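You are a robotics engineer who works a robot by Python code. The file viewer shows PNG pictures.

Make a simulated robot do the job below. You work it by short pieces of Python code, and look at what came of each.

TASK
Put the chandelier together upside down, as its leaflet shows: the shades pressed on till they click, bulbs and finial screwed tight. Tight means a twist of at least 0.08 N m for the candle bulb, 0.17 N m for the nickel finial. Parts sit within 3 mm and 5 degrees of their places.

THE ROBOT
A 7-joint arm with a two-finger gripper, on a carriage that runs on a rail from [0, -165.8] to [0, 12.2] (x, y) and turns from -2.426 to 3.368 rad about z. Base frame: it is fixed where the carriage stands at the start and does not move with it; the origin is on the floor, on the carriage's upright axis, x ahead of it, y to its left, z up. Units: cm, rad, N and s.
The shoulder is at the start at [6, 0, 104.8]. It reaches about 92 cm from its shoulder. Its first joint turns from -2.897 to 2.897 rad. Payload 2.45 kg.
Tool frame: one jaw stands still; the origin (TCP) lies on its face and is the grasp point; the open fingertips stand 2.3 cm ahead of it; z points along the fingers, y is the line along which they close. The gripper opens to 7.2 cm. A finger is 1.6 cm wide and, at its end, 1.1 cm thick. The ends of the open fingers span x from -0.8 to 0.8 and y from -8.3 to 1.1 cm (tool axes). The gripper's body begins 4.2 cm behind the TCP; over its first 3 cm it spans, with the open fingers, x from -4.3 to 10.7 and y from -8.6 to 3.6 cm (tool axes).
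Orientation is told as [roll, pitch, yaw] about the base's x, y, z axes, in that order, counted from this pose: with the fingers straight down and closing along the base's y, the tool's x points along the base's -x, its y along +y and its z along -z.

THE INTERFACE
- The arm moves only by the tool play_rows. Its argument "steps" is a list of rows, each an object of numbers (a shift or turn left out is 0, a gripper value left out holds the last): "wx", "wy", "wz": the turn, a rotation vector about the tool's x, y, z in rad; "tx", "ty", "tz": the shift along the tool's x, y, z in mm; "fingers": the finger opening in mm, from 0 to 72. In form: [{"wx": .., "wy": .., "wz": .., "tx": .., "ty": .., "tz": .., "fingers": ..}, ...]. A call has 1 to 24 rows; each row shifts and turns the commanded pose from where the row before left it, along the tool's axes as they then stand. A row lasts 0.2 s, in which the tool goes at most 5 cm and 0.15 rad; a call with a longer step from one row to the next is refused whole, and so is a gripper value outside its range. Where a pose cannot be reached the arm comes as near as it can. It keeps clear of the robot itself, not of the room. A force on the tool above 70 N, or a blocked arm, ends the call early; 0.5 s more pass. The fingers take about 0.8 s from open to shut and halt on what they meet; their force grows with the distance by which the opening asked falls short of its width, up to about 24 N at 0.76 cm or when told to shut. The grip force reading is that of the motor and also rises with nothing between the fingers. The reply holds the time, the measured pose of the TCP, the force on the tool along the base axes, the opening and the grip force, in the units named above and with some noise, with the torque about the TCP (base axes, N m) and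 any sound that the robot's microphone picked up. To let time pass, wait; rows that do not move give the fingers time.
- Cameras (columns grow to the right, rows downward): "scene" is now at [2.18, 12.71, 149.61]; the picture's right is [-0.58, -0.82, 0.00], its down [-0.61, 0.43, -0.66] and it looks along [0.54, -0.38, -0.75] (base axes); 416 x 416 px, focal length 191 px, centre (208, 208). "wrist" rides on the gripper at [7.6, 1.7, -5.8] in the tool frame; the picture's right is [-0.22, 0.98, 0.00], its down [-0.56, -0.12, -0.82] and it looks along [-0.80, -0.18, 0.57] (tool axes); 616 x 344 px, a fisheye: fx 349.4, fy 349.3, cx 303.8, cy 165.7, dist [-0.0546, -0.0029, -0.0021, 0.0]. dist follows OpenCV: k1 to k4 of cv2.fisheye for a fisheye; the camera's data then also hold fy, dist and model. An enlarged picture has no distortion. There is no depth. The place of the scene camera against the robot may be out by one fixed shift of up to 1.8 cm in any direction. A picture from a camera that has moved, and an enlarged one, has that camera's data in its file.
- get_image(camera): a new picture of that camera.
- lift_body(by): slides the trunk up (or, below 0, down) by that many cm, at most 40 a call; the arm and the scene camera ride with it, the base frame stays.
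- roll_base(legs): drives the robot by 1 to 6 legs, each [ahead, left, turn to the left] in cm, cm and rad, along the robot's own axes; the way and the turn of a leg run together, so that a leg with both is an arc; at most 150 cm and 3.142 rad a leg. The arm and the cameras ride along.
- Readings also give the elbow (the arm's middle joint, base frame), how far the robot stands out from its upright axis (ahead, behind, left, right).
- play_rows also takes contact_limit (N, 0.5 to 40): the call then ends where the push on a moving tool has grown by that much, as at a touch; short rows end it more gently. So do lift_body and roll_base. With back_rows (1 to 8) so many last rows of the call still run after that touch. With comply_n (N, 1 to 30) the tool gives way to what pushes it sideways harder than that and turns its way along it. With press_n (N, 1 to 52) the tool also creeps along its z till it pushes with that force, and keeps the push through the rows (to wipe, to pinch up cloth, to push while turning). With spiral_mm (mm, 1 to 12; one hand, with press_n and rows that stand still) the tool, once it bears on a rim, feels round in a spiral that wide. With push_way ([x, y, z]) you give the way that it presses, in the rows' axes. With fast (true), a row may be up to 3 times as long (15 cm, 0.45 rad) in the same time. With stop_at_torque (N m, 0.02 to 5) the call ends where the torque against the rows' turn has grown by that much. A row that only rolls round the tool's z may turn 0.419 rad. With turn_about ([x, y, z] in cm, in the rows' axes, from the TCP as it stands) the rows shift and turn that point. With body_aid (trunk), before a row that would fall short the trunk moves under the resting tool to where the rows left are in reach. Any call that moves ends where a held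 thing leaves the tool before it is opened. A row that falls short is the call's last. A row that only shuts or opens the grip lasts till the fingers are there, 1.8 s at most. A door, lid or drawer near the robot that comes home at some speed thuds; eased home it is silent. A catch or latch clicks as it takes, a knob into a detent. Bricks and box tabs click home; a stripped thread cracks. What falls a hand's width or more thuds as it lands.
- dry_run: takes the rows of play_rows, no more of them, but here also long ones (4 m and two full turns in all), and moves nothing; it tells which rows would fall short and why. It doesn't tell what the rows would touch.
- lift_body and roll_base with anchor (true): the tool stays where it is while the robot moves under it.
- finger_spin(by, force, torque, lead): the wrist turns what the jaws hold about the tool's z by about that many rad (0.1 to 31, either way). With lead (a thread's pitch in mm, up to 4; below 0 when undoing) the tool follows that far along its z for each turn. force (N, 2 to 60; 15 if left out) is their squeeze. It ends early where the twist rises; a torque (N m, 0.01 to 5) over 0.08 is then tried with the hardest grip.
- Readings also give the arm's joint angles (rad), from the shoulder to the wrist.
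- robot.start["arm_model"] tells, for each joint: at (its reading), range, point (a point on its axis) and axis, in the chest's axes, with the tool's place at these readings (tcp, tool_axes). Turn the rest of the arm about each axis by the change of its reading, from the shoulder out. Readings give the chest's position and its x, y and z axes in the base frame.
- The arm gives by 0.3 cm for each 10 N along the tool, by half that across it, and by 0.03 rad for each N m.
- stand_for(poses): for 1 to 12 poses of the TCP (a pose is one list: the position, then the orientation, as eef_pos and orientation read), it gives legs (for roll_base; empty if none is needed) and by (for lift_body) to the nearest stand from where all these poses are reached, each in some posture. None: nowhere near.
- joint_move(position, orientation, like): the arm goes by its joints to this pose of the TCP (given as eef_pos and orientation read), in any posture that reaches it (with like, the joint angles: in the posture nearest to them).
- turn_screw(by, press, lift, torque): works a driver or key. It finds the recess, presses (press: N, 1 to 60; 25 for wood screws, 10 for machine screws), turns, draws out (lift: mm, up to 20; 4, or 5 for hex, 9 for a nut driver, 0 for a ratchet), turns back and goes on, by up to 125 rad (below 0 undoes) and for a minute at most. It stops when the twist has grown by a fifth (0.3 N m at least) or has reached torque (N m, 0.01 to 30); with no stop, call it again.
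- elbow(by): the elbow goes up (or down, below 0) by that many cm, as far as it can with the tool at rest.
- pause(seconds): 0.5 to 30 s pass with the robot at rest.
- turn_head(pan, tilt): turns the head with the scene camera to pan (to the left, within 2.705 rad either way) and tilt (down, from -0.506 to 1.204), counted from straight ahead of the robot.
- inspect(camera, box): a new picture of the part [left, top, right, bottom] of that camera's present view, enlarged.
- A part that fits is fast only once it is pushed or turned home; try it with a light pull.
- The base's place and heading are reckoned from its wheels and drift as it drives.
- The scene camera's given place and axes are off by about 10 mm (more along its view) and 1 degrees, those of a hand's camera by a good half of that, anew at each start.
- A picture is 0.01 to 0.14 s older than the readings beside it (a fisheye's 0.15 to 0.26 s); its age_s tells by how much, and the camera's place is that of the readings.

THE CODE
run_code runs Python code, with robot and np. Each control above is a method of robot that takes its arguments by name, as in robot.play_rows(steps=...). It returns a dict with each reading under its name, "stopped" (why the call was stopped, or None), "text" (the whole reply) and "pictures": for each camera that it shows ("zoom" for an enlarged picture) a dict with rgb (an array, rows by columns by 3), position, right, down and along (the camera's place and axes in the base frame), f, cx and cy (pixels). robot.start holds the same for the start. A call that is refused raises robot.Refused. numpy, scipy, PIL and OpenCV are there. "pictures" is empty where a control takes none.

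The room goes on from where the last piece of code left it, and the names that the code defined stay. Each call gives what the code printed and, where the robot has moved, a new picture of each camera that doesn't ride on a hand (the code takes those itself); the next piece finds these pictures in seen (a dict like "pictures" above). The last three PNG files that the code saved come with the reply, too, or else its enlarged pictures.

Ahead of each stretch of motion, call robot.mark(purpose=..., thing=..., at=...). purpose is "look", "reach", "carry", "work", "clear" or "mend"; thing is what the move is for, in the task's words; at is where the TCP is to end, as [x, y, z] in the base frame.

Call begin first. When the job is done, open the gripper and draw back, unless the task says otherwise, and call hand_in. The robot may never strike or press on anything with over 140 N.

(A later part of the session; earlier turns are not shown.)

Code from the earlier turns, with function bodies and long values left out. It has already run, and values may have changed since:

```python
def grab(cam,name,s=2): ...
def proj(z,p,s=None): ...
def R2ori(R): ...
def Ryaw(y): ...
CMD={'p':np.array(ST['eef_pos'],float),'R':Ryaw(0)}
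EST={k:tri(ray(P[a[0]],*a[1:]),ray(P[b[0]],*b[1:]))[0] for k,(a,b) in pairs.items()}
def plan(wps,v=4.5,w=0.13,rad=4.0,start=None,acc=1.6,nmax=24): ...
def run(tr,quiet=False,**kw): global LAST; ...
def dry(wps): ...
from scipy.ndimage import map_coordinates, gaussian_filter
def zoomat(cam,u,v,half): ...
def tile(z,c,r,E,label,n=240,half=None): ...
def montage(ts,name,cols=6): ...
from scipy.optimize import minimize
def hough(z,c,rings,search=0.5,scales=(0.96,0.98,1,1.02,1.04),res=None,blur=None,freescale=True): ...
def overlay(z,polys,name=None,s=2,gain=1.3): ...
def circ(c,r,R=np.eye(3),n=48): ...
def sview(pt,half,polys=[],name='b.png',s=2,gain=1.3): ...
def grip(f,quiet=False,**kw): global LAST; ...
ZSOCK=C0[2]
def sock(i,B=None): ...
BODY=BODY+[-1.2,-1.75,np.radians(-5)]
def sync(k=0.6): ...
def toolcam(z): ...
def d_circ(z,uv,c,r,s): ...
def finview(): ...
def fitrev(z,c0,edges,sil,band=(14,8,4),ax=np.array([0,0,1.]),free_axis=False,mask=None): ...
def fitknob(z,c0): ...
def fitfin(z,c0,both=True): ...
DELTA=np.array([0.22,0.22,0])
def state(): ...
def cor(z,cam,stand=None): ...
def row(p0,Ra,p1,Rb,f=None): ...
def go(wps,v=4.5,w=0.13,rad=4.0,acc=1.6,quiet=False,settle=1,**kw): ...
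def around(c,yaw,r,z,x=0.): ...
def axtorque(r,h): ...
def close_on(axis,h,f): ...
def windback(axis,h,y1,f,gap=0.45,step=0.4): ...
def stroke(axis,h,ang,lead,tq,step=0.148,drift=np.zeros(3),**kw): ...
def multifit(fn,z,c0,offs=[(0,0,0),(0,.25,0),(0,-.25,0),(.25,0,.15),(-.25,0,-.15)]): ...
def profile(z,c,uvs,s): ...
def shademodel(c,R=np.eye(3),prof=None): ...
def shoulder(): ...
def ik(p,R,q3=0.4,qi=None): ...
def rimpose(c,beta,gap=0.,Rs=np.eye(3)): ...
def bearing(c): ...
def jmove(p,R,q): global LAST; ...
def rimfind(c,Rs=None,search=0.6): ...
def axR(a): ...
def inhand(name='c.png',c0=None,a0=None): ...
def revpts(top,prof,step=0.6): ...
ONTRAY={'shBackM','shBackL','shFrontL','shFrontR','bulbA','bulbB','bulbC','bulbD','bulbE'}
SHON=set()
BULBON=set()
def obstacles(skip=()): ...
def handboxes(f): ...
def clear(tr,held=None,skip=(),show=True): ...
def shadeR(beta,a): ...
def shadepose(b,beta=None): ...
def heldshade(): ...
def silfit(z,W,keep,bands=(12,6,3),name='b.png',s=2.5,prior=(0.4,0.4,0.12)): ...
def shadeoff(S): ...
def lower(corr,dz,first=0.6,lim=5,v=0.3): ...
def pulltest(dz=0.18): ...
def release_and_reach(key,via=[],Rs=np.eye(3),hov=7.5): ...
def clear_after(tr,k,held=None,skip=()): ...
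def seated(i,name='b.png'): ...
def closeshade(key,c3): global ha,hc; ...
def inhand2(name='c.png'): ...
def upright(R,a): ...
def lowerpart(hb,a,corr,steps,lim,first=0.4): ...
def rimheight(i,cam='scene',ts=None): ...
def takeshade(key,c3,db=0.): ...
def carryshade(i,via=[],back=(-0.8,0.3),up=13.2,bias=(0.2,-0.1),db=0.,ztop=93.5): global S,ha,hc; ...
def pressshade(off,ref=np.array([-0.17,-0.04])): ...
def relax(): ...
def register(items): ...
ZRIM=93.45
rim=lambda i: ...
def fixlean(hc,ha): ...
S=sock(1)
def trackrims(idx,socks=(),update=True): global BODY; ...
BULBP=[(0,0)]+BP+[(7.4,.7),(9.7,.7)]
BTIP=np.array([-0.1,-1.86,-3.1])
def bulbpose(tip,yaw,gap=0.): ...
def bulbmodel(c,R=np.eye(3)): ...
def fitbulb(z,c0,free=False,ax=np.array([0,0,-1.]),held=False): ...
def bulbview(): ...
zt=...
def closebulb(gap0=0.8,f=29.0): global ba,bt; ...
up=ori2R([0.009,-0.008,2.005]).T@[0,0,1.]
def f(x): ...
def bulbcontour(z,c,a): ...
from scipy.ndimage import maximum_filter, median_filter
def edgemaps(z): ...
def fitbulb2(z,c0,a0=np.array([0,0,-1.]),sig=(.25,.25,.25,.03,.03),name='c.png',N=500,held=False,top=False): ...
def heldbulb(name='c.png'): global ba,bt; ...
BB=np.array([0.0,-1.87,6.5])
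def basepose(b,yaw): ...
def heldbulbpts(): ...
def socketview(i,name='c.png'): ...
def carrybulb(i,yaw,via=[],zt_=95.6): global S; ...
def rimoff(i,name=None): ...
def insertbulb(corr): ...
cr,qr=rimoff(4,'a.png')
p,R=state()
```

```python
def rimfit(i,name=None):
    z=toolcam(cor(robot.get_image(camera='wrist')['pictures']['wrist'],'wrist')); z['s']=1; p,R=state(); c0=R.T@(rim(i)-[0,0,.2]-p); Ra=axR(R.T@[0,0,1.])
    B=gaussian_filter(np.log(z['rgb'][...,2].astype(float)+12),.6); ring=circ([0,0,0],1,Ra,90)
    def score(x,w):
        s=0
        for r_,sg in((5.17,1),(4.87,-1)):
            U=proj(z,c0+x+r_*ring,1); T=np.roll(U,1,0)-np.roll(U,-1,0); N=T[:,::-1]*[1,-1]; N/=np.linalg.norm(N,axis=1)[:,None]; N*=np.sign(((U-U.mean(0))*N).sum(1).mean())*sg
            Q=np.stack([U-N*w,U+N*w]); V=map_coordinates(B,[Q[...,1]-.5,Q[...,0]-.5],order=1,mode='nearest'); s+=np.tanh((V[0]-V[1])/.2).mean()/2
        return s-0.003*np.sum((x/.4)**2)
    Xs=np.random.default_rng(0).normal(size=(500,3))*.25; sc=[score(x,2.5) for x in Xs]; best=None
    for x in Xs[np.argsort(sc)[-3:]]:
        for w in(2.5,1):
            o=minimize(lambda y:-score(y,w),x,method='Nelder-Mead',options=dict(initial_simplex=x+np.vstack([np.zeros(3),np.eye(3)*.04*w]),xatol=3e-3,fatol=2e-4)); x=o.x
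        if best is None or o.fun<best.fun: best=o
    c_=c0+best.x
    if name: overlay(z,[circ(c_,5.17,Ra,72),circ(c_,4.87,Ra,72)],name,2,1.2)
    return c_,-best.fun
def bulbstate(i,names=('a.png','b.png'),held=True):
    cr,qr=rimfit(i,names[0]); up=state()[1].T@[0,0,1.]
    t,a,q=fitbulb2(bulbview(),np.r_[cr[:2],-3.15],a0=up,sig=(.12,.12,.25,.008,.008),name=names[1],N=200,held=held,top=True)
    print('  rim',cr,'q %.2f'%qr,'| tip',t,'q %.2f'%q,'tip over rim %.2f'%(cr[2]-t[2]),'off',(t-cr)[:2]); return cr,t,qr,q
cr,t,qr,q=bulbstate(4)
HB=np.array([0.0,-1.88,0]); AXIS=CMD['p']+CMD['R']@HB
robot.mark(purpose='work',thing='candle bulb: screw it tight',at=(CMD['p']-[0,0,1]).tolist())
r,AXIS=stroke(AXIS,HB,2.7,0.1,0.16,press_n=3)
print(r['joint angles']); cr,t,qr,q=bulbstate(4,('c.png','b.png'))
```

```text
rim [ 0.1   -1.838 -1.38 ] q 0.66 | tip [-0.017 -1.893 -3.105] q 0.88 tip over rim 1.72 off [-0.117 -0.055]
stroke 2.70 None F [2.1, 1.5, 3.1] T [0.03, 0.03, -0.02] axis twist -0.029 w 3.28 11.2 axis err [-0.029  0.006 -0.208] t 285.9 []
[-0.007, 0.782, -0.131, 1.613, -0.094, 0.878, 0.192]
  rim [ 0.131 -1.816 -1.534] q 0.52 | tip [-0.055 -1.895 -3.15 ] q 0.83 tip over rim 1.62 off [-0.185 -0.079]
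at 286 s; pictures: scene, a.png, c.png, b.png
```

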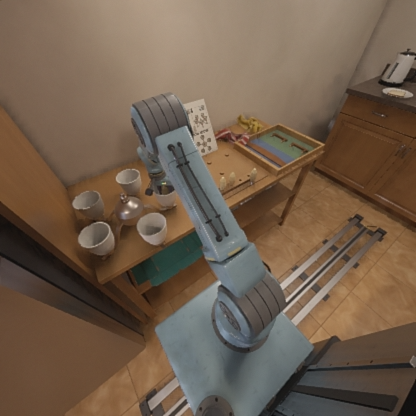

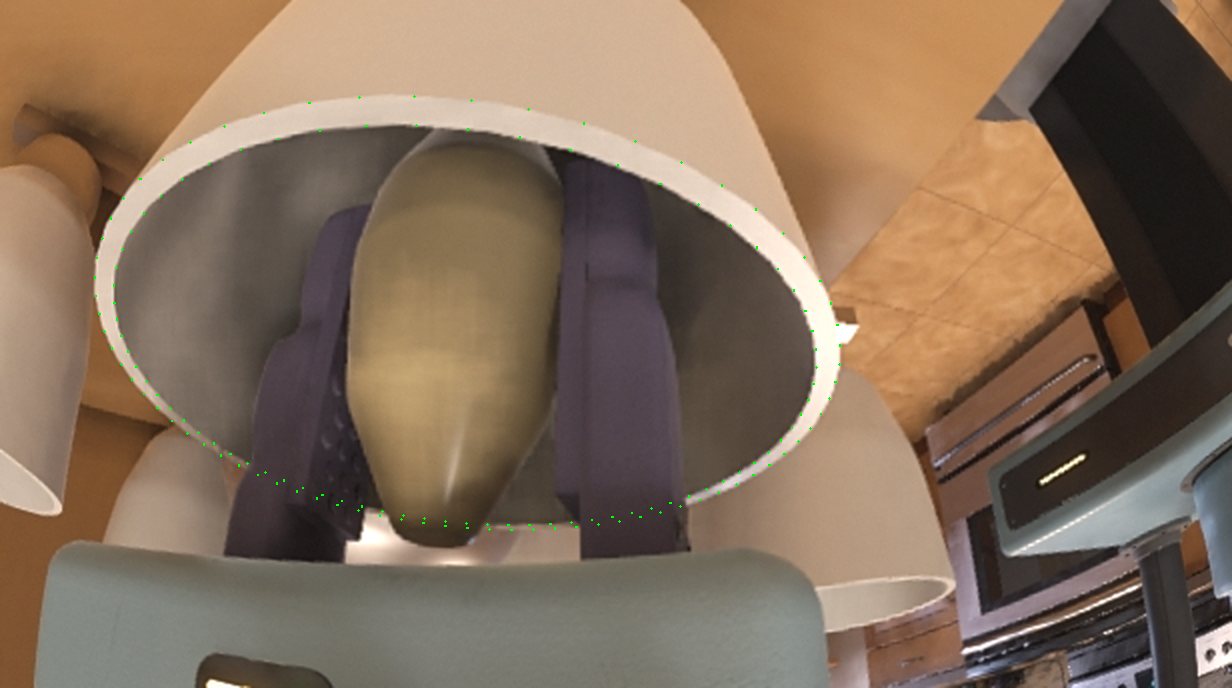

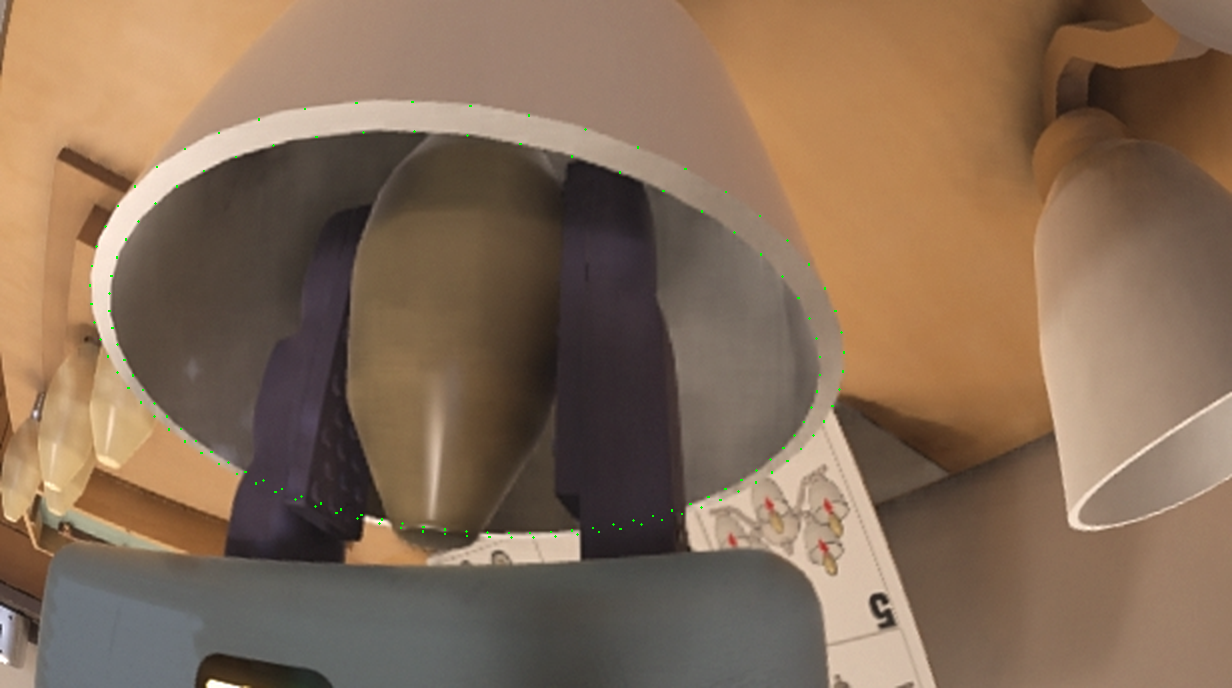

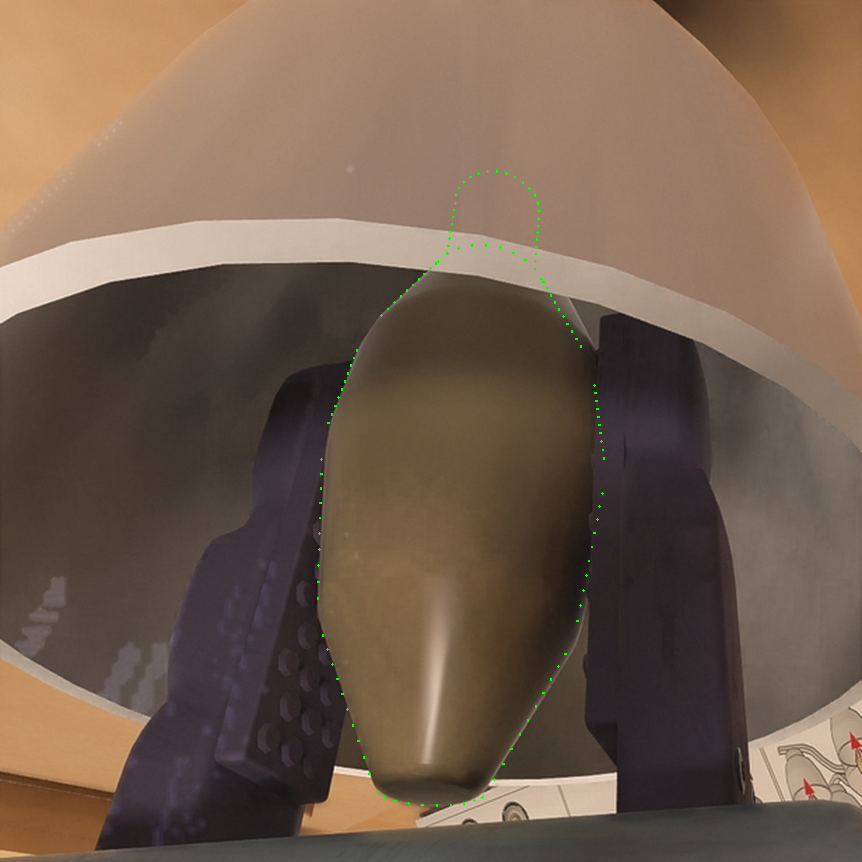

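```python
def regrip(i,y1,f_open=43.,f_close=29.5):
    global AXIS
    r=windback(AXIS,HB,y1,f_open,gap=0.42)
    if r['stopped'] or r.get('heard'): print('windback',r['stopped'],r.get('heard'),r['ft_force'])
    cr,t,qr,q=bulbstate(i,held=False)
    if r['stopped'] or qr<0.35 or np.abs(cr[:2]-[0.05,-2.27]).max()>0.6: return None
    dz=np.clip(t[2]+3.1,-.25,.25)*0.7 if q>0.55 else 0
    AXIS=CMD['p']+CMD['R']@np.array([cr[0]-0.03,cr[1]-0.05,dz])
    r=close_on(AXIS,HB,f_close)
    if r.get('heard'): print('close heard',r['heard'])
    return cr[2]-t[2]
CMD['p'][2]=state()[0][2]-0.05; AXIS=CMD['p']+CMD['R']@HB
for it in range(3):
    h=regrip(4,2.4)
    if h is None: break
    r,AXIS=stroke(AXIS,HB,3.2,0.28,0.12)
    if r['stopped'] or axtorque(r,HB)>0.09: break
cr,t,qr,q=bulbstate(4,('c.png',None))
```

```text
rim [ 0.035 -2.36  -1.785] q 0.69 | tip [ 0.066 -2.334 -3.414] q 0.91 tip over rim 1.63 off [0.03  0.025]
stroke 3.20 None F [-0.1, -1.0, 0.0] T [-0.02, 0.02, 0.0] axis twist -0.012 w 3.37 11.3 axis err [-0.105 -0.161 -0.101] t 295.0 []
  rim [ 0.006 -2.334 -1.72 ] q 0.70 | tip [ 0.041 -2.314 -3.221] q 0.91 tip over rim 1.50 off [0.036 0.019]
stroke 3.20 None F [-1.5, -0.2, 3.8] T [-0.07, 0.12, -0.02] axis twist -0.008 w 3.32 12.1 axis err [-0.231 -0.196 -0.211] t 304.1 []
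  rim [ 0.095 -2.157 -1.826] q 0.68 | tip [ 0.097 -2.16  -3.188] q 0.89 tip over rim 1.36 off [ 0.003 -0.003]
stroke 3.20 None F [-5.6, 1.1, 1.3] T [-0.01, -0.01, -0.06] axis twist 0.010 w 3.28 9.1 axis err [-0.29  -0.04  -0.272] t 313.7 []
  rim [ 0.047 -1.859 -1.985] q 0.56 | tip [-0.146 -1.923 -3.188] q 0.84 tip over rim 1.20 off [-0.193 -0.064]
at 314 s; pictures: scene, a.png, b.png, c.png
```

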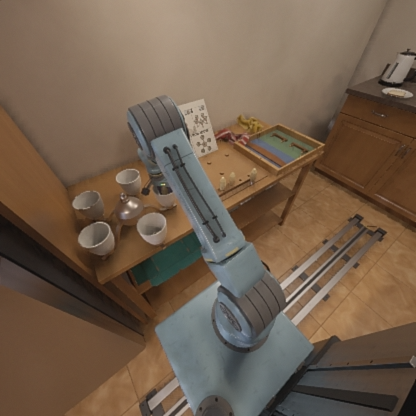

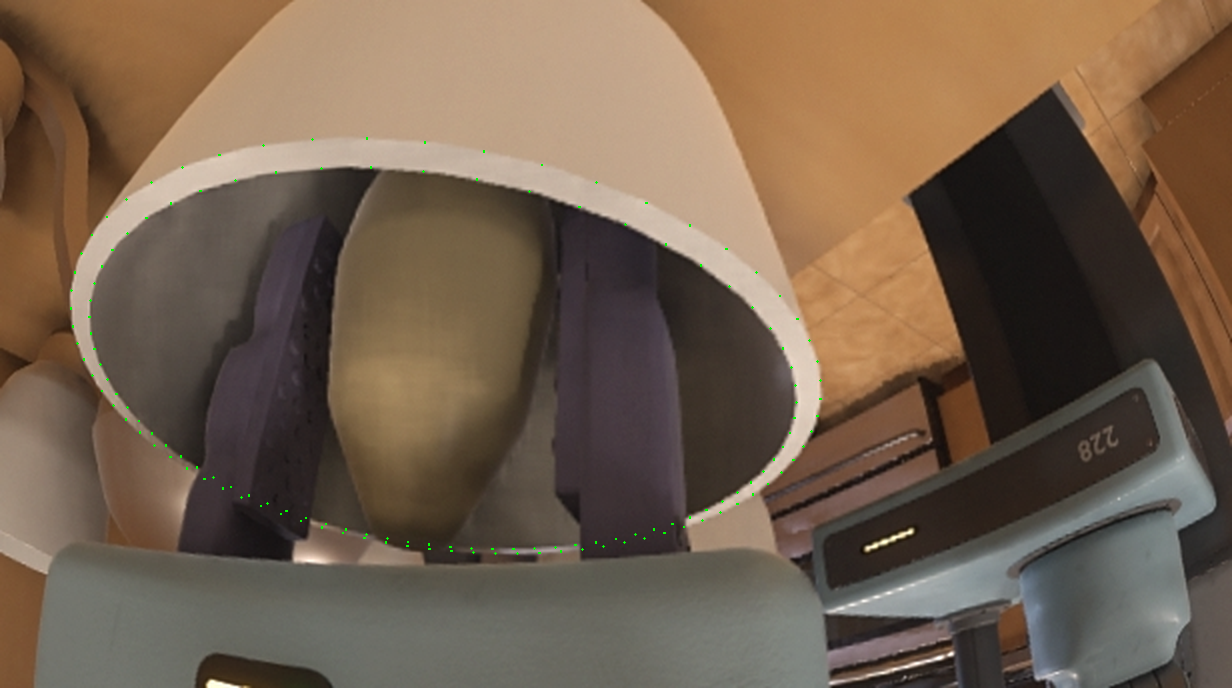

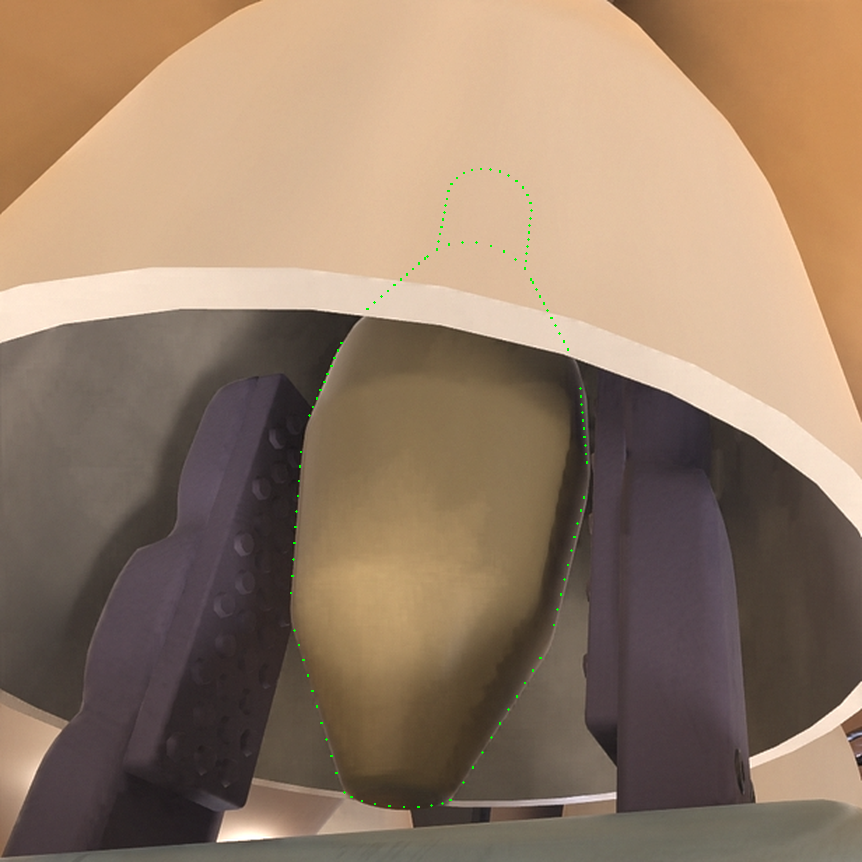

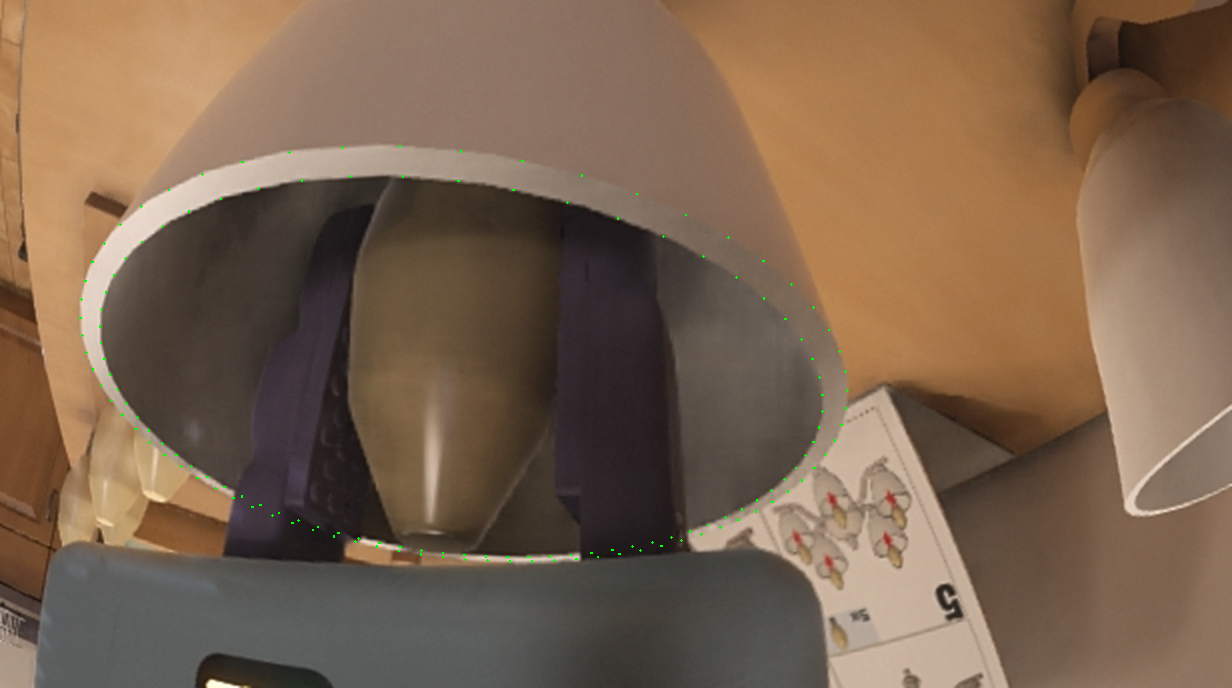

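```python
import inspect as _ins
p,R=state(); print(p,R2ori(R),CMD,AXIS,HB)
```

```text
[ 62.512 -23.411  91.529] [-0.001  0.003 -0.805] {'p': array([ 62.796, -23.365,  91.802]), 'R': array([[-0.697,  0.717,  0.   ],
       [ 0.717,  0.697,  0.   ],
       [ 0.   ,  0.   , -1.   ]]), 'f': 29.5} [ 61.447 -24.674  91.802] [ 0.   -1.88  0.  ]
at 314 s; pictures: none, as the robot has not moved
```

```python
print(BTIP,BB,DELTA,ONTRAY,SHON,BULBON,{k:v for k,v in EST.items() if 'bulb' in k})
grab('scene','a.png'); grab('wrist','b.png')
```

```text
[-0.1  -1.86 -3.1 ] [ 0.   -1.87  6.5 ] [0.22 0.22 0.  ] {'bulbB', 'bulbC', 'bulbE', 'bulbD'} {0, 1, 2, 3, 4} set() {'bulbE': array([ 49.886, -67.418,  90.439]), 'bulbD': array([ 54.3  , -56.998,  90.361]), 'bulbA': array([ 67.426, -34.995,  89.61 ]), 'bulbB': array([ 57.052, -42.806,  90.441]), 'bulbC': array([ 54.327, -51.007,  90.357])}
at 314 s; pictures: a.png.png, b.png.png
```

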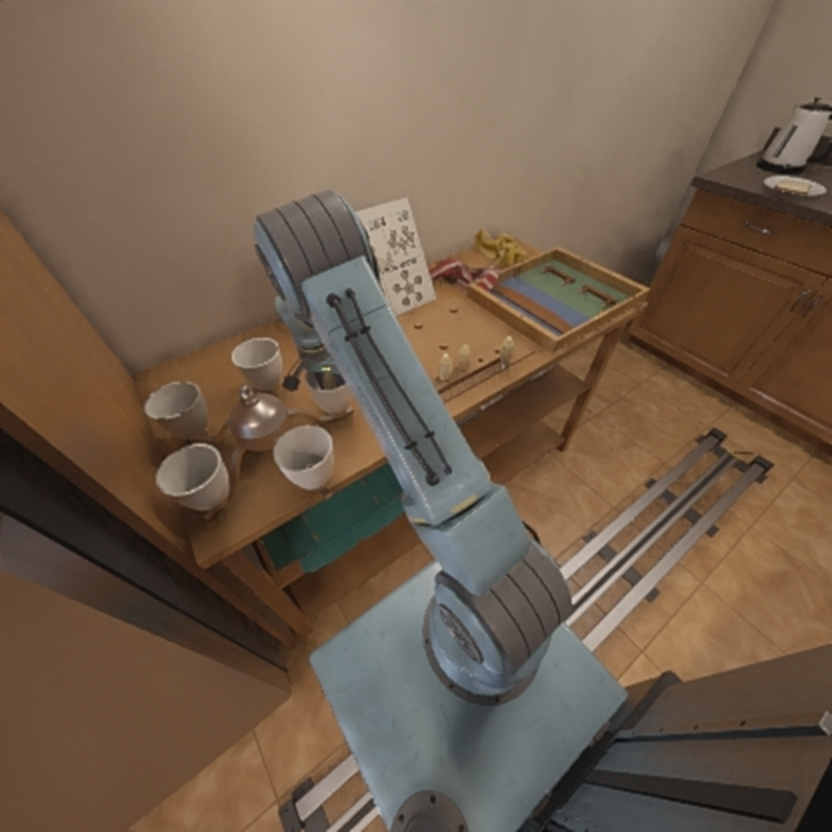

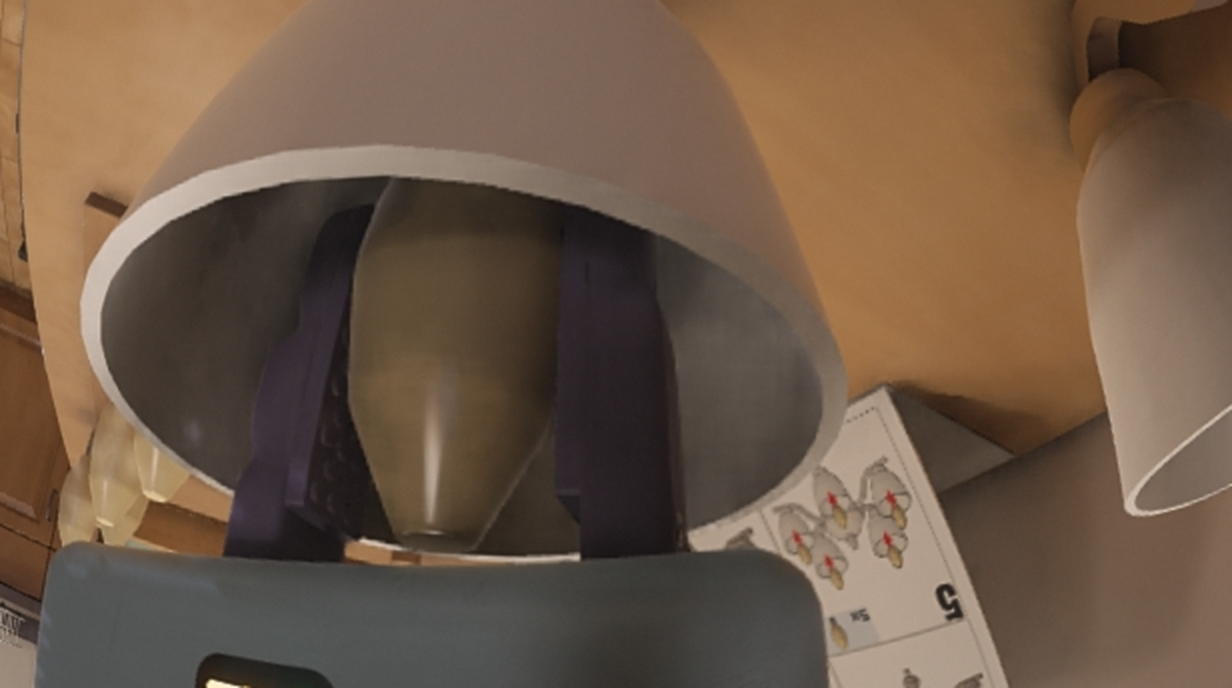

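```python
robot.mark(purpose='work',thing='screw the candle bulb into its socket',at=(AXIS-Ryaw(-0.8)@HB).tolist())
for k in range(2):
    h=regrip(4,2.4)
    if h is None: break
    r,AXIS=stroke(AXIS,HB,3.2,0.28,0.10)
    if r['stopped'] or axtorque(r,HB)>0.06 or r.get('heard'): break
bulbstate(4)
```

```text
rim [ 0.127 -2.135 -1.982] q 0.69 | tip [ 0.14  -2.123 -3.187] q 0.89 tip over rim 1.20 off [0.013 0.013]
stroke 3.19 None F [-2.4, 0.5, 2.1] T [0.03, 0.03, -0.02] axis twist 0.011 w 3.27 9.5 axis err [-0.21   0.128 -0.222] t 323.5 []
  rim [-0.038 -2.216 -2.132] q 0.66 | tip [-0.15  -2.273 -3.173] q 0.87 tip over rim 1.04 off [-0.112 -0.057]
stroke 3.02 stopped in row 22: the torque grew by the amount asked; the commanded pose is now the measured one F [-0.4, 0.4, -0.2] T [0.0, 0.04, -0.07] axis twist -0.061 w 3.35 11.0 axis err [-0.109 -0.006 -0.279] t 332.6 []
  rim [ 0.066 -1.839 -2.276] q 0.58 | tip [-0.152 -1.937 -3.163] q 0.83 tip over rim 0.89 off [-0.218 -0.098]
at 333 s; pictures: scene, a.png, b.png
```

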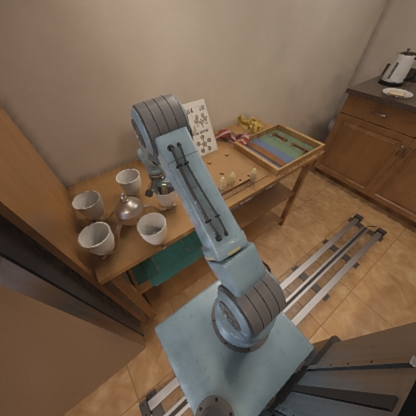

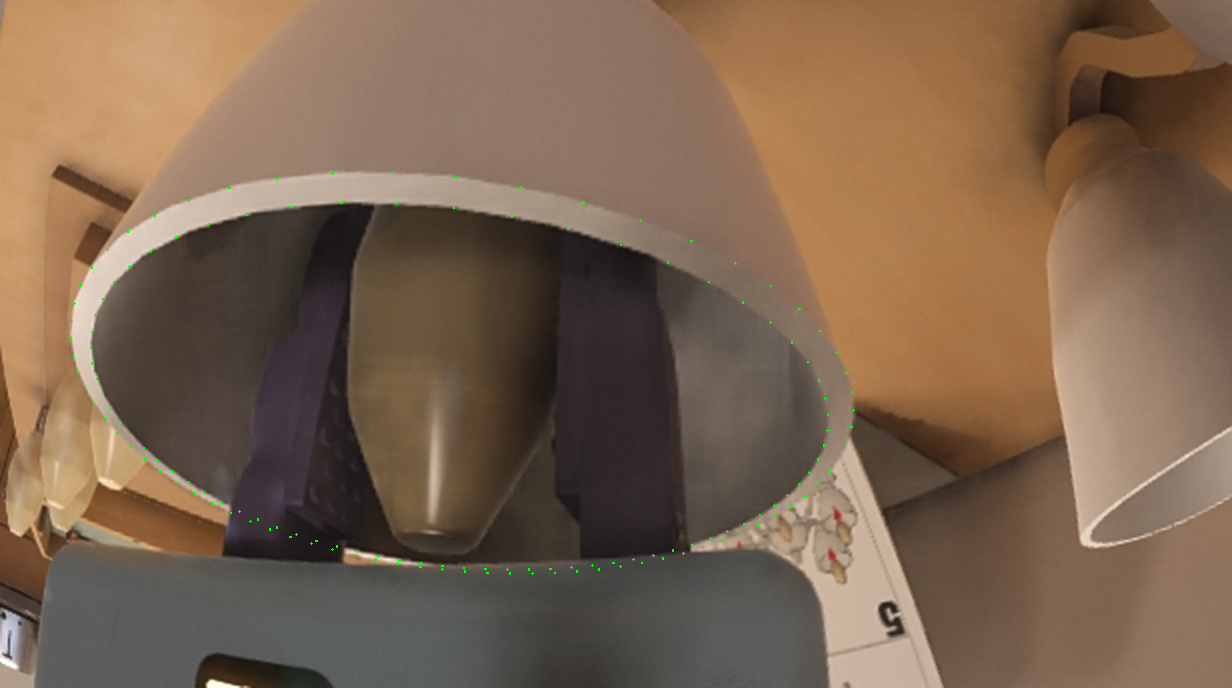

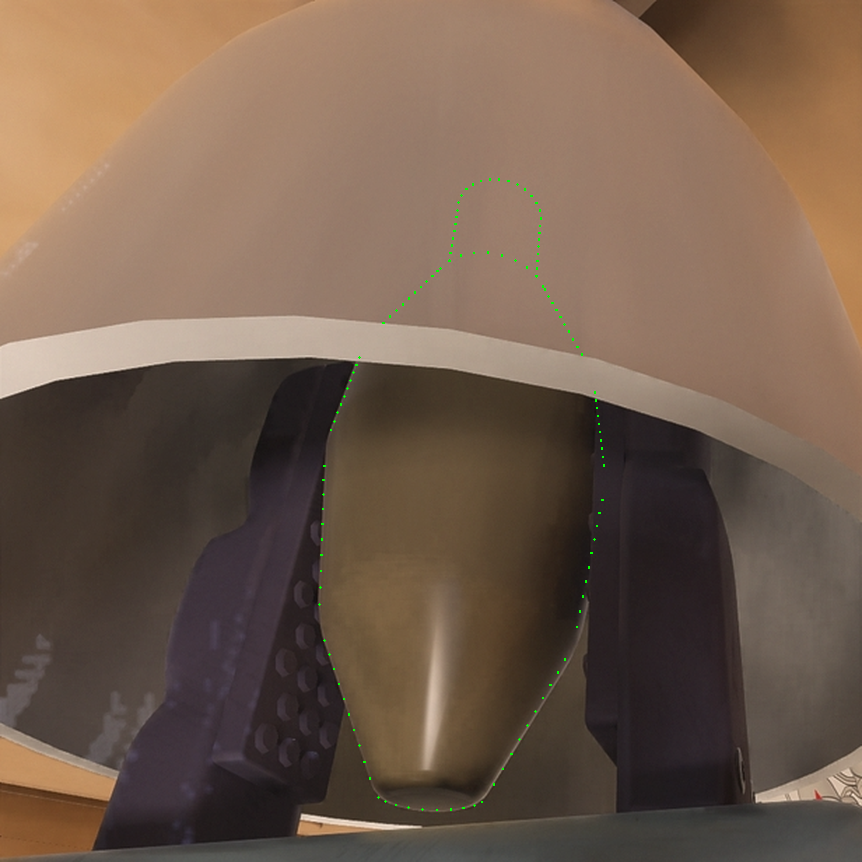

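```python
p,R=state(); AXIS=p+R@HB; CMD['p']=p; print(R2ori(R))
r,AXIS=stroke(AXIS,HB,0.09,0.28,0.6,step=0.03)
```

```text
[ 0.003 -0.003 -0.619]
stroke 0.08 None F [-0.6, 3.9, 0.2] T [-0.01, 0.02, 0.07] axis twist 0.125 w 3.35 11.3 axis err [ 0.032  0.053 -0.133] t 333.5 []
at 334 s; pictures: scene
```

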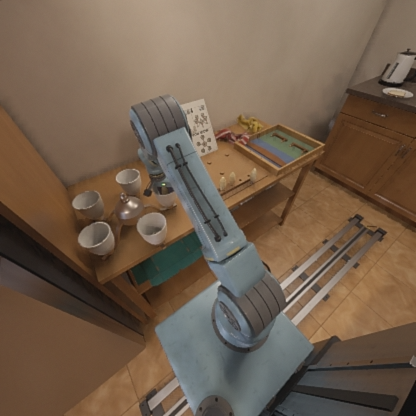

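```python
r,AXIS=stroke(AXIS,HB,0.04,0.28,0.6,step=0.02)
print(r['text'])
for k in range(4):
    rr=robot.get_image(camera='wrist'); print({k:v for k,v in rr.items() if k in('ft_force','ft_torque','time_s')})
```

```text
stroke 0.03 None F [-0.6, 0.6, 0.9] T [-0.03, 0.02, 0.06] axis twist 0.074 w 3.25 11.1 axis err [ 0.055 -0.032 -0.085] t 334.3 []
time_s: 334.3
eef_pos: [62.29, -23.41, 91.12]
orientation: [0.002, -0.001, -0.742]
ft_force: [-0.6, 0.6, 0.9]
ft_torque: [-0.03, 0.02, 0.06]
grip_width: 3.25
finger_force: 11.1
joint angles: [-0.023, 0.799, -0.157, 1.606, -0.061, 0.869, 0.307]
elbow: [38.0, -18.92, 130.32]
joints allow a turn about the tool's z of: [4.363, -4.014]
trunk travel left (down, up): [-53.2, 5.8]
robot x, y, heading: [-0.13, -19.27, 0.004]
stands out: [68.1, 22.8, 52.6, 167.6]
chest position: [0.02, -19.3, 104.88]
chest axes: [[1.0, 0.0053, 0.0001], [-0.0053, 1.0, 0.0], [-0.0001, 0.0, 1.0]]
head pan, tilt: [-0.613, 0.85]
{}
{}
{}
{}
at 334 s; pictures: scene
```

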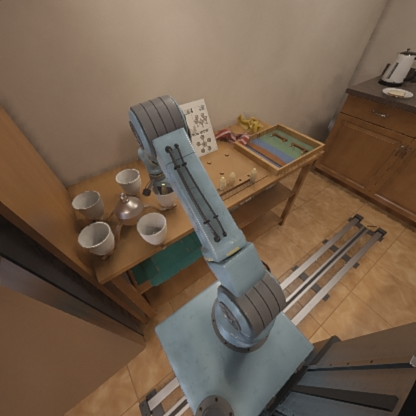

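```python
def snug(ang,f=None,still=3,step=0.025):
    global AXIS
    y0=R2ori(CMD['R'])[2]; n=int(np.ceil(ang/step)); tr=[] if f is None else [(CMD['p'].copy(),CMD['R'],float(f))]
    for i in range(1,n+1):
        R=Ryaw(y0-ang*i/n); tr.append((AXIS-R@HB,R,None))
    r=run(tr+[tr[-1]]*still,quiet=True,stop_at_torque=0.35)
    print('snug yaw %.3f (cmd %.3f)'%(r['orientation'][2],y0-ang),r['stopped'],'F',r['ft_force'],'T',r['ft_torque'],'twist %.3f'%axtorque(r,HB),'w',r['grip_width'],r['finger_force'],r.get('heard'),[(k,v) for k,v in r.items() if 'mean' in k],r['time_s'])
    return r
r=snug(0.05,26.5)
```

```text
snug yaw -0.794 (cmd -0.799) None F [1.7, -0.4, 0.1] T [0.02, -0.01, 0.11] twist 0.088 w 3.25 10.8 None [('mean force', [0.79, -0.27, 0.13])] 335.6
at 336 s; pictures: scene
```

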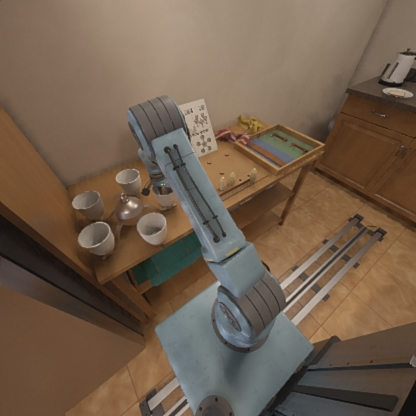

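```python
r=snug(0.05,25.5)
```

```text
Traceback (most recent call last):
  File "code105", line 1, in <module>
    r=snug(0.05,25.5)
  File "code104", line 7, in snug
    r=run(tr+[tr[-1]]*still,quiet=True,stop_at_torque=0.35)
  File "code8", line 50, in run
    rows=torows(tr)
  File "code8", line 36, in torows
    ff=fe if abs(fe-f1)<4 else f1
                 ~~^~~
TypeError: unsupported operand type(s) for -: 'NoneType' and 'float'
at 336 s; pictures: none, as the robot has not moved
```

```python
def snug(ang,f=None,still=3,step=0.025):
    y0=R2ori(CMD['R'])[2]; n=int(np.ceil(ang/step-1e-6)); tr=[] if f is None else [(CMD['p'].copy(),CMD['R'],float(f))]
    for i in range(1,n+1):
        R=Ryaw(y0-ang*i/n); tr.append((AXIS-R@HB,R,f))
    r=run(tr+[tr[-1]]*still,quiet=True,stop_at_torque=0.35)
    r2=dict(r); r2['ft_force']=r.get('mean force',r['ft_force']); tw=axtorque(r2,HB)
    print('snug yaw %.3f (cmd %.3f)'%(r['orientation'][2],y0-ang),r['stopped'],'F',r2['ft_force'],'T',r['ft_torque'],'twist %.3f'%tw,'w',r['grip_width'],r['finger_force'],r.get('heard'),r['time_s'])
    return r,tw
r,tw=snug(0.05,25.5)
```

```text
snug yaw -0.840 (cmd -0.849) None F [3.59, -0.96, 2.56] T [0.03, -0.01, 0.18] twist 0.133 w 3.22 23.9 None 337.2
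at 337 s; pictures: scene
```

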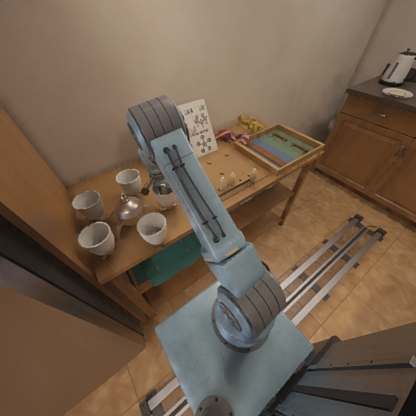

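```python
r,tw=snug(0.025,still=2)
```

```text
snug yaw -0.859 (cmd -0.874) None F [3.19, -2.32, 2.52] T [-0.01, 0.04, 0.19] twist 0.128 w 3.22 22.7 None 337.9
at 338 s; pictures: scene
```

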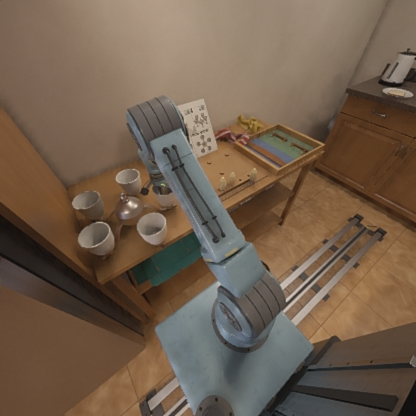

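```python
def tobulb(i,key,yaw,via=[],doit=True):
    p,R=state(); Rn=Ryaw(R2ori(R)[2]); p1=np.r_[CMD['p'][:2],p[2]]+Rn@[0,0.42,0]
    g,Rg=bulbpose(EST[key],yaw,0.8); y0=R2ori(R)[2]
    ym=y0+np.clip(yaw-y0,-.1,.1)
    wp=[(p1+[0,0,4.5],Rn,43),(p1+[0,0,9.5],Ryaw(ym),43)]+[(np.array(v,float),Ryaw(y),43) for v,y in via]+[(g+[0,0,12.5],Rg,51),(g+[0,0,6.5],Rg,51),(g,Rg,51)]
    sv=dict(CMD); CMD['f']=43.
    tr=[(p1+[0,0,.15],Rn,43.)]+plan(wp,rad=[1,4]+[6]*len(via)+[5,1],start=(p1+[0,0,.15],Rn),acc=1.0,w=0.14)
    ok=dry(wp); c=clear_after(tr,5,skip=[key]); CMD.update(sv); print(len(tr),'rows')
    if not(ok and c>0.7 and doit): return False
    robot.mark(purpose='clear',thing='candle bulb in its socket',at=(p1+[0,0,9]).tolist())
    r=grip(43,True); print('open',r['grip_width'],r['ft_force'],r.get('heard'))
    robot.mark(purpose='reach',thing='next candle bulb on the tray',at=g.tolist())
    r=run(tr+[tr[-1]]); BULBON.add(i); return not r['stopped']
ok=tobulb(4,'bulbB',0.6,doit=False)
```

```text
every row is in reach
clear [('body-bulbC', 4.0), ('mov-bulbC', 4.3), ('fix-shade4', 4.54), ('mov-shade4', 4.84), ('cam-bulbC', 6.77), ('box-shade4', 6.78)]
20 rows
at 338 s; pictures: scene
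```

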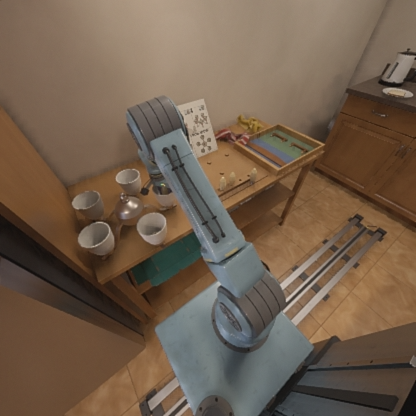

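```python
zf=cor(robot.get_image(camera='wrist')['pictures']['wrist'],'wrist'); zf['s']=1
print([proj(zf,EST[k],1) for k in sorted(ONTRAY)])
overlay(zf,[bulbcontour(zf,EST[k],np.array([0,0,1.]))[0] for k in sorted(ONTRAY)],'a.png',2,1.2)
z=sview(EST['bulbC']-[0,3,4],40,[],'b.png')
overlay(z,[bulbcontour(z,EST[k],np.array([0,0,1.]))[0] for k in sorted(ONTRAY)],'b.png',2,1.3)
```

```text
[array([108.533, 263.339]), array([ 86.78 , 276.568]), array([ 91.754, 287.971]), array([ 70.62 , 293.711])]
at 338 s; pictures: a.png, b.png
```

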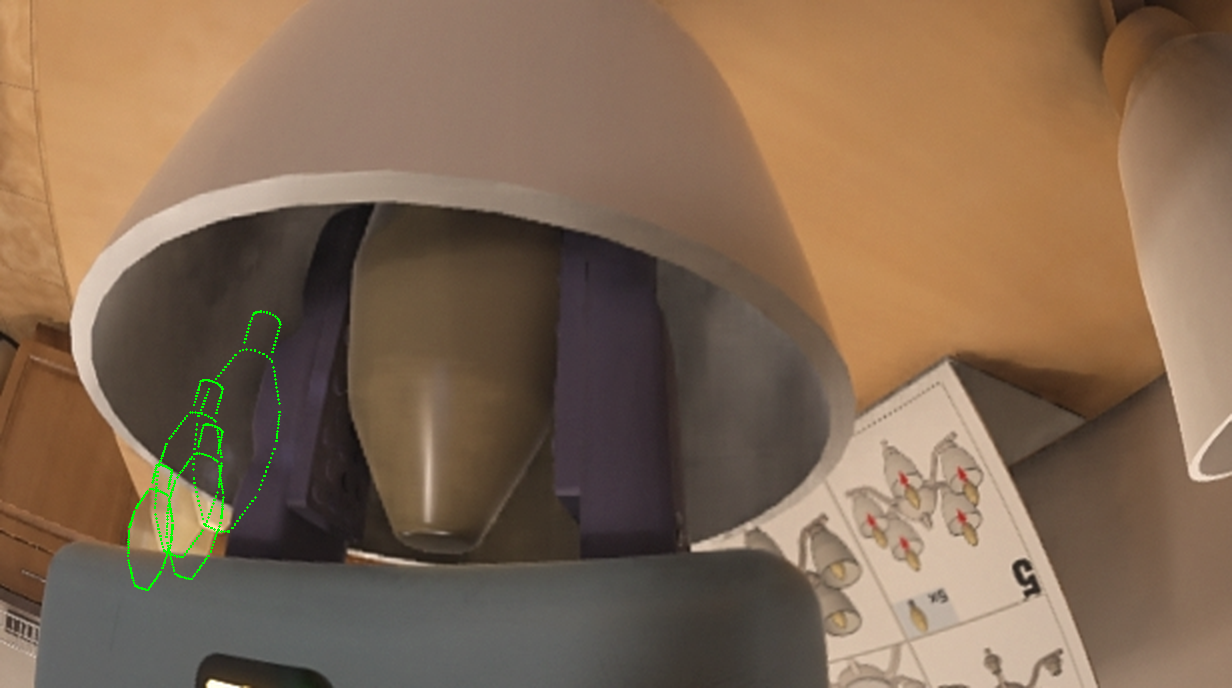

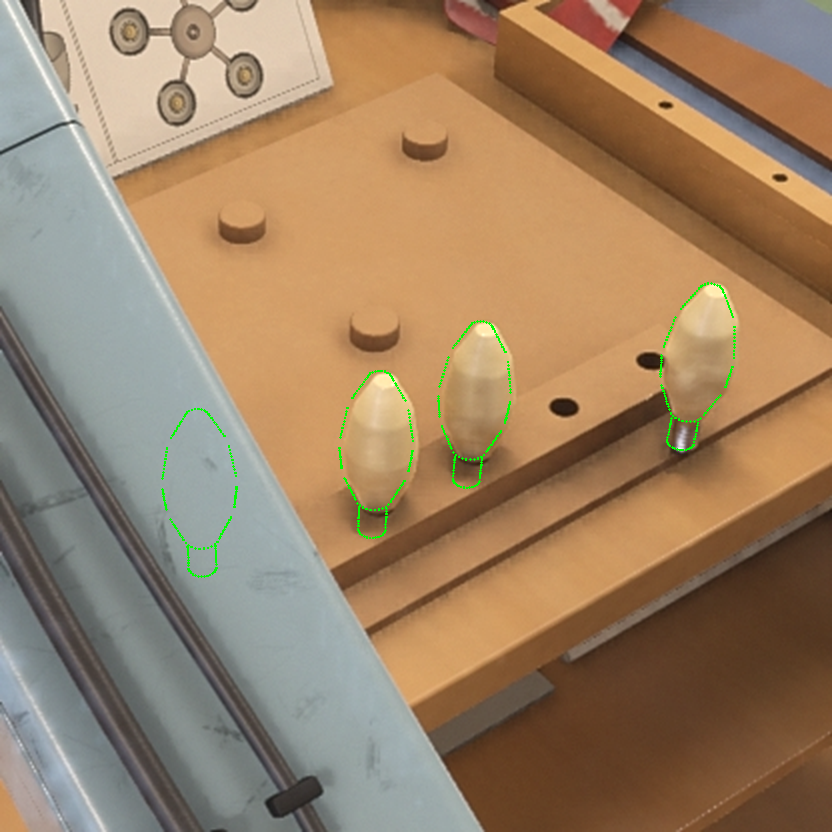

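```python
ok=tobulb(4,'bulbB',0.6)
if ok:
    up=state()[1].T@[0,0,1.]
    x,a,q=fitbulb2(bulbview(),BTIP-[0,.8,0],a0=up,sig=(.25,.25,.25,.015,.015),name='a.png'); print(x,a,up,q)
```

```text
every row is in reach
clear [('body-bulbC', 4.0), ('mov-bulbC', 4.3), ('fix-shade4', 4.54), ('mov-shade4', 4.84), ('cam-bulbC', 6.77), ('box-shade4', 6.78)]
20 rows
open 4.22 [0.4, 1.1, 0.6] None
stopped: None | time_s=343.4 ft_force=[-0.3, 0.5, 1.0] ft_torque=[-0.03, 0.0, 0.0] grip_width=5.03 finger_force=0.1 joint angles=[0.501, 0.822, 0.127, 1.721, -0.339, 0.707, -1.063] elbow=[34.8, -33.96, 129.55] | trunk [-53.2, 5.8] base [-0.13, -19.26, 0.004]
    joints allow a turn about the tool's z of : [6.109, -2.443]
   tcp [ 55.484 -40.7    87.231] ori [ 0.002 -0.005  0.601] | cmd [ 55.468 -40.668  87.341] [0.  0.  0.6]
[ 0.169 -2.483 -3.227] [-0.002 -0.001 -1.   ] [-0.005  0.002 -1.   ] 0.7779342006307286
at 343 s; pictures: scene, a.png
```

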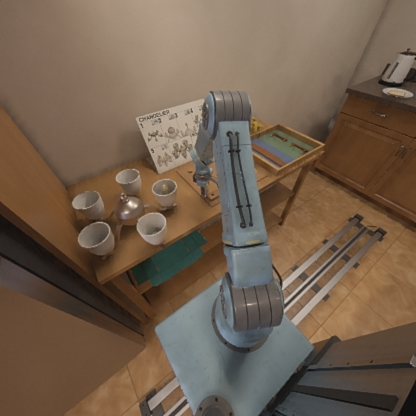

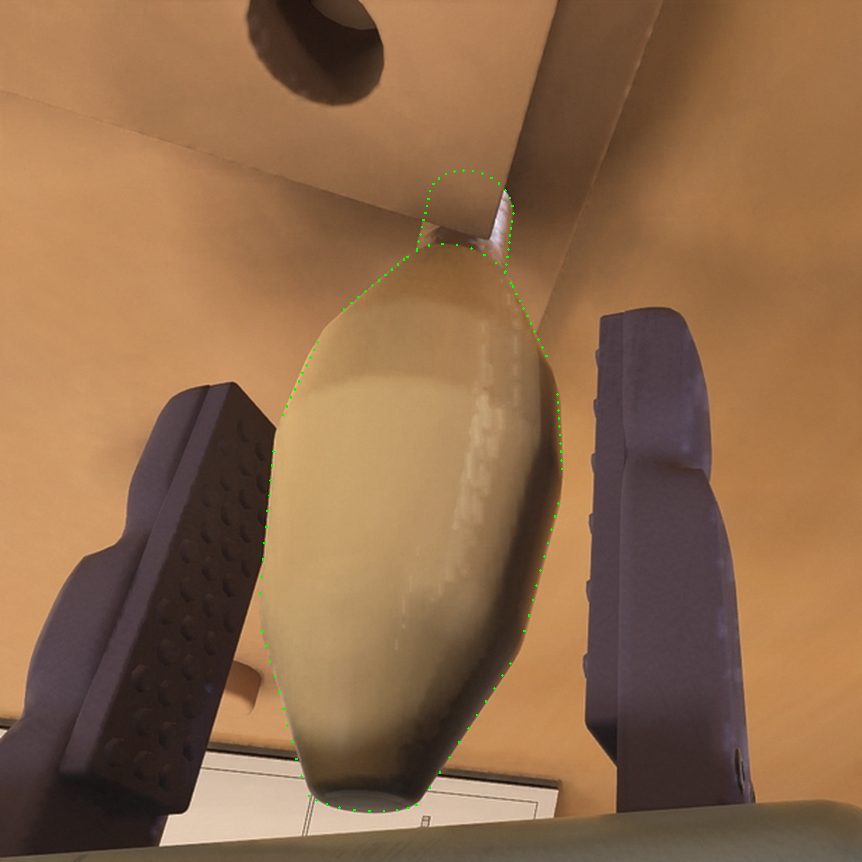

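```python
def closebulb(gap0=0.8,f=29.0):
    p,R=state(); up=R.T@[0,0,1.]
    x,a,q=fitbulb2(bulbview(),BTIP-[0,gap0,0],a0=up,sig=(.25,.25,.25,.015,.015),name='a.png'); print('bulb at',x,a,round(q,2))
    if q<0.55 or np.abs(x-BTIP+[0,gap0,0]).max()>0.7: return False
    CMD['p'],CMD['R']=p,R; Rn=Ryaw(R2ori(R)[2]); tip=p+R@(x-3.8*a)+[0,0,3.8]; t=tip-Rn@(BTIP-[0,0.06,0]); t[2]=0.5*t[2]+0.5*p[2]
    r=run([(p+(t-p)*.7,Rn,None),(t,Rn,None),(t,Rn,None),(t,Rn,f)],quiet=True); print(r['ft_force'],r['grip_width'],r['finger_force'],r['stopped'],r.get('heard'))
    heldbulb(); return 3.1<r['grip_width']<3.7
ok=closebulb(); print(ok)
trackrims(range(5))
z=sview(np.r_[BODY[:2],88],75,[circ(rim(i),5.17) for i in range(5)],'b.png')
```

```text
bulb at [ 0.169 -2.482 -3.225] [-0.001 -0.    -1.   ] 0.79
[-0.6, 0.1, 0.7] 3.32 11.6 None None
held tip [-0.203 -1.897 -3.075] axis [-0.025  0.003 -1.   ] base [ 0.041 -1.927  6.522] q 0.73 world axis [0.021 0.021 1.   ]
True
body [62.79  -8.276] -23.12 change [0.003 0.006] 0.01 used [0, 1, 2, 3, 4] res [-0.05  0.01 -0.02 -0.02  0.01 -0.07  0.05  0.03  0.01  0.03]
at 345 s; pictures: scene, a.png, c.png, b.png
```

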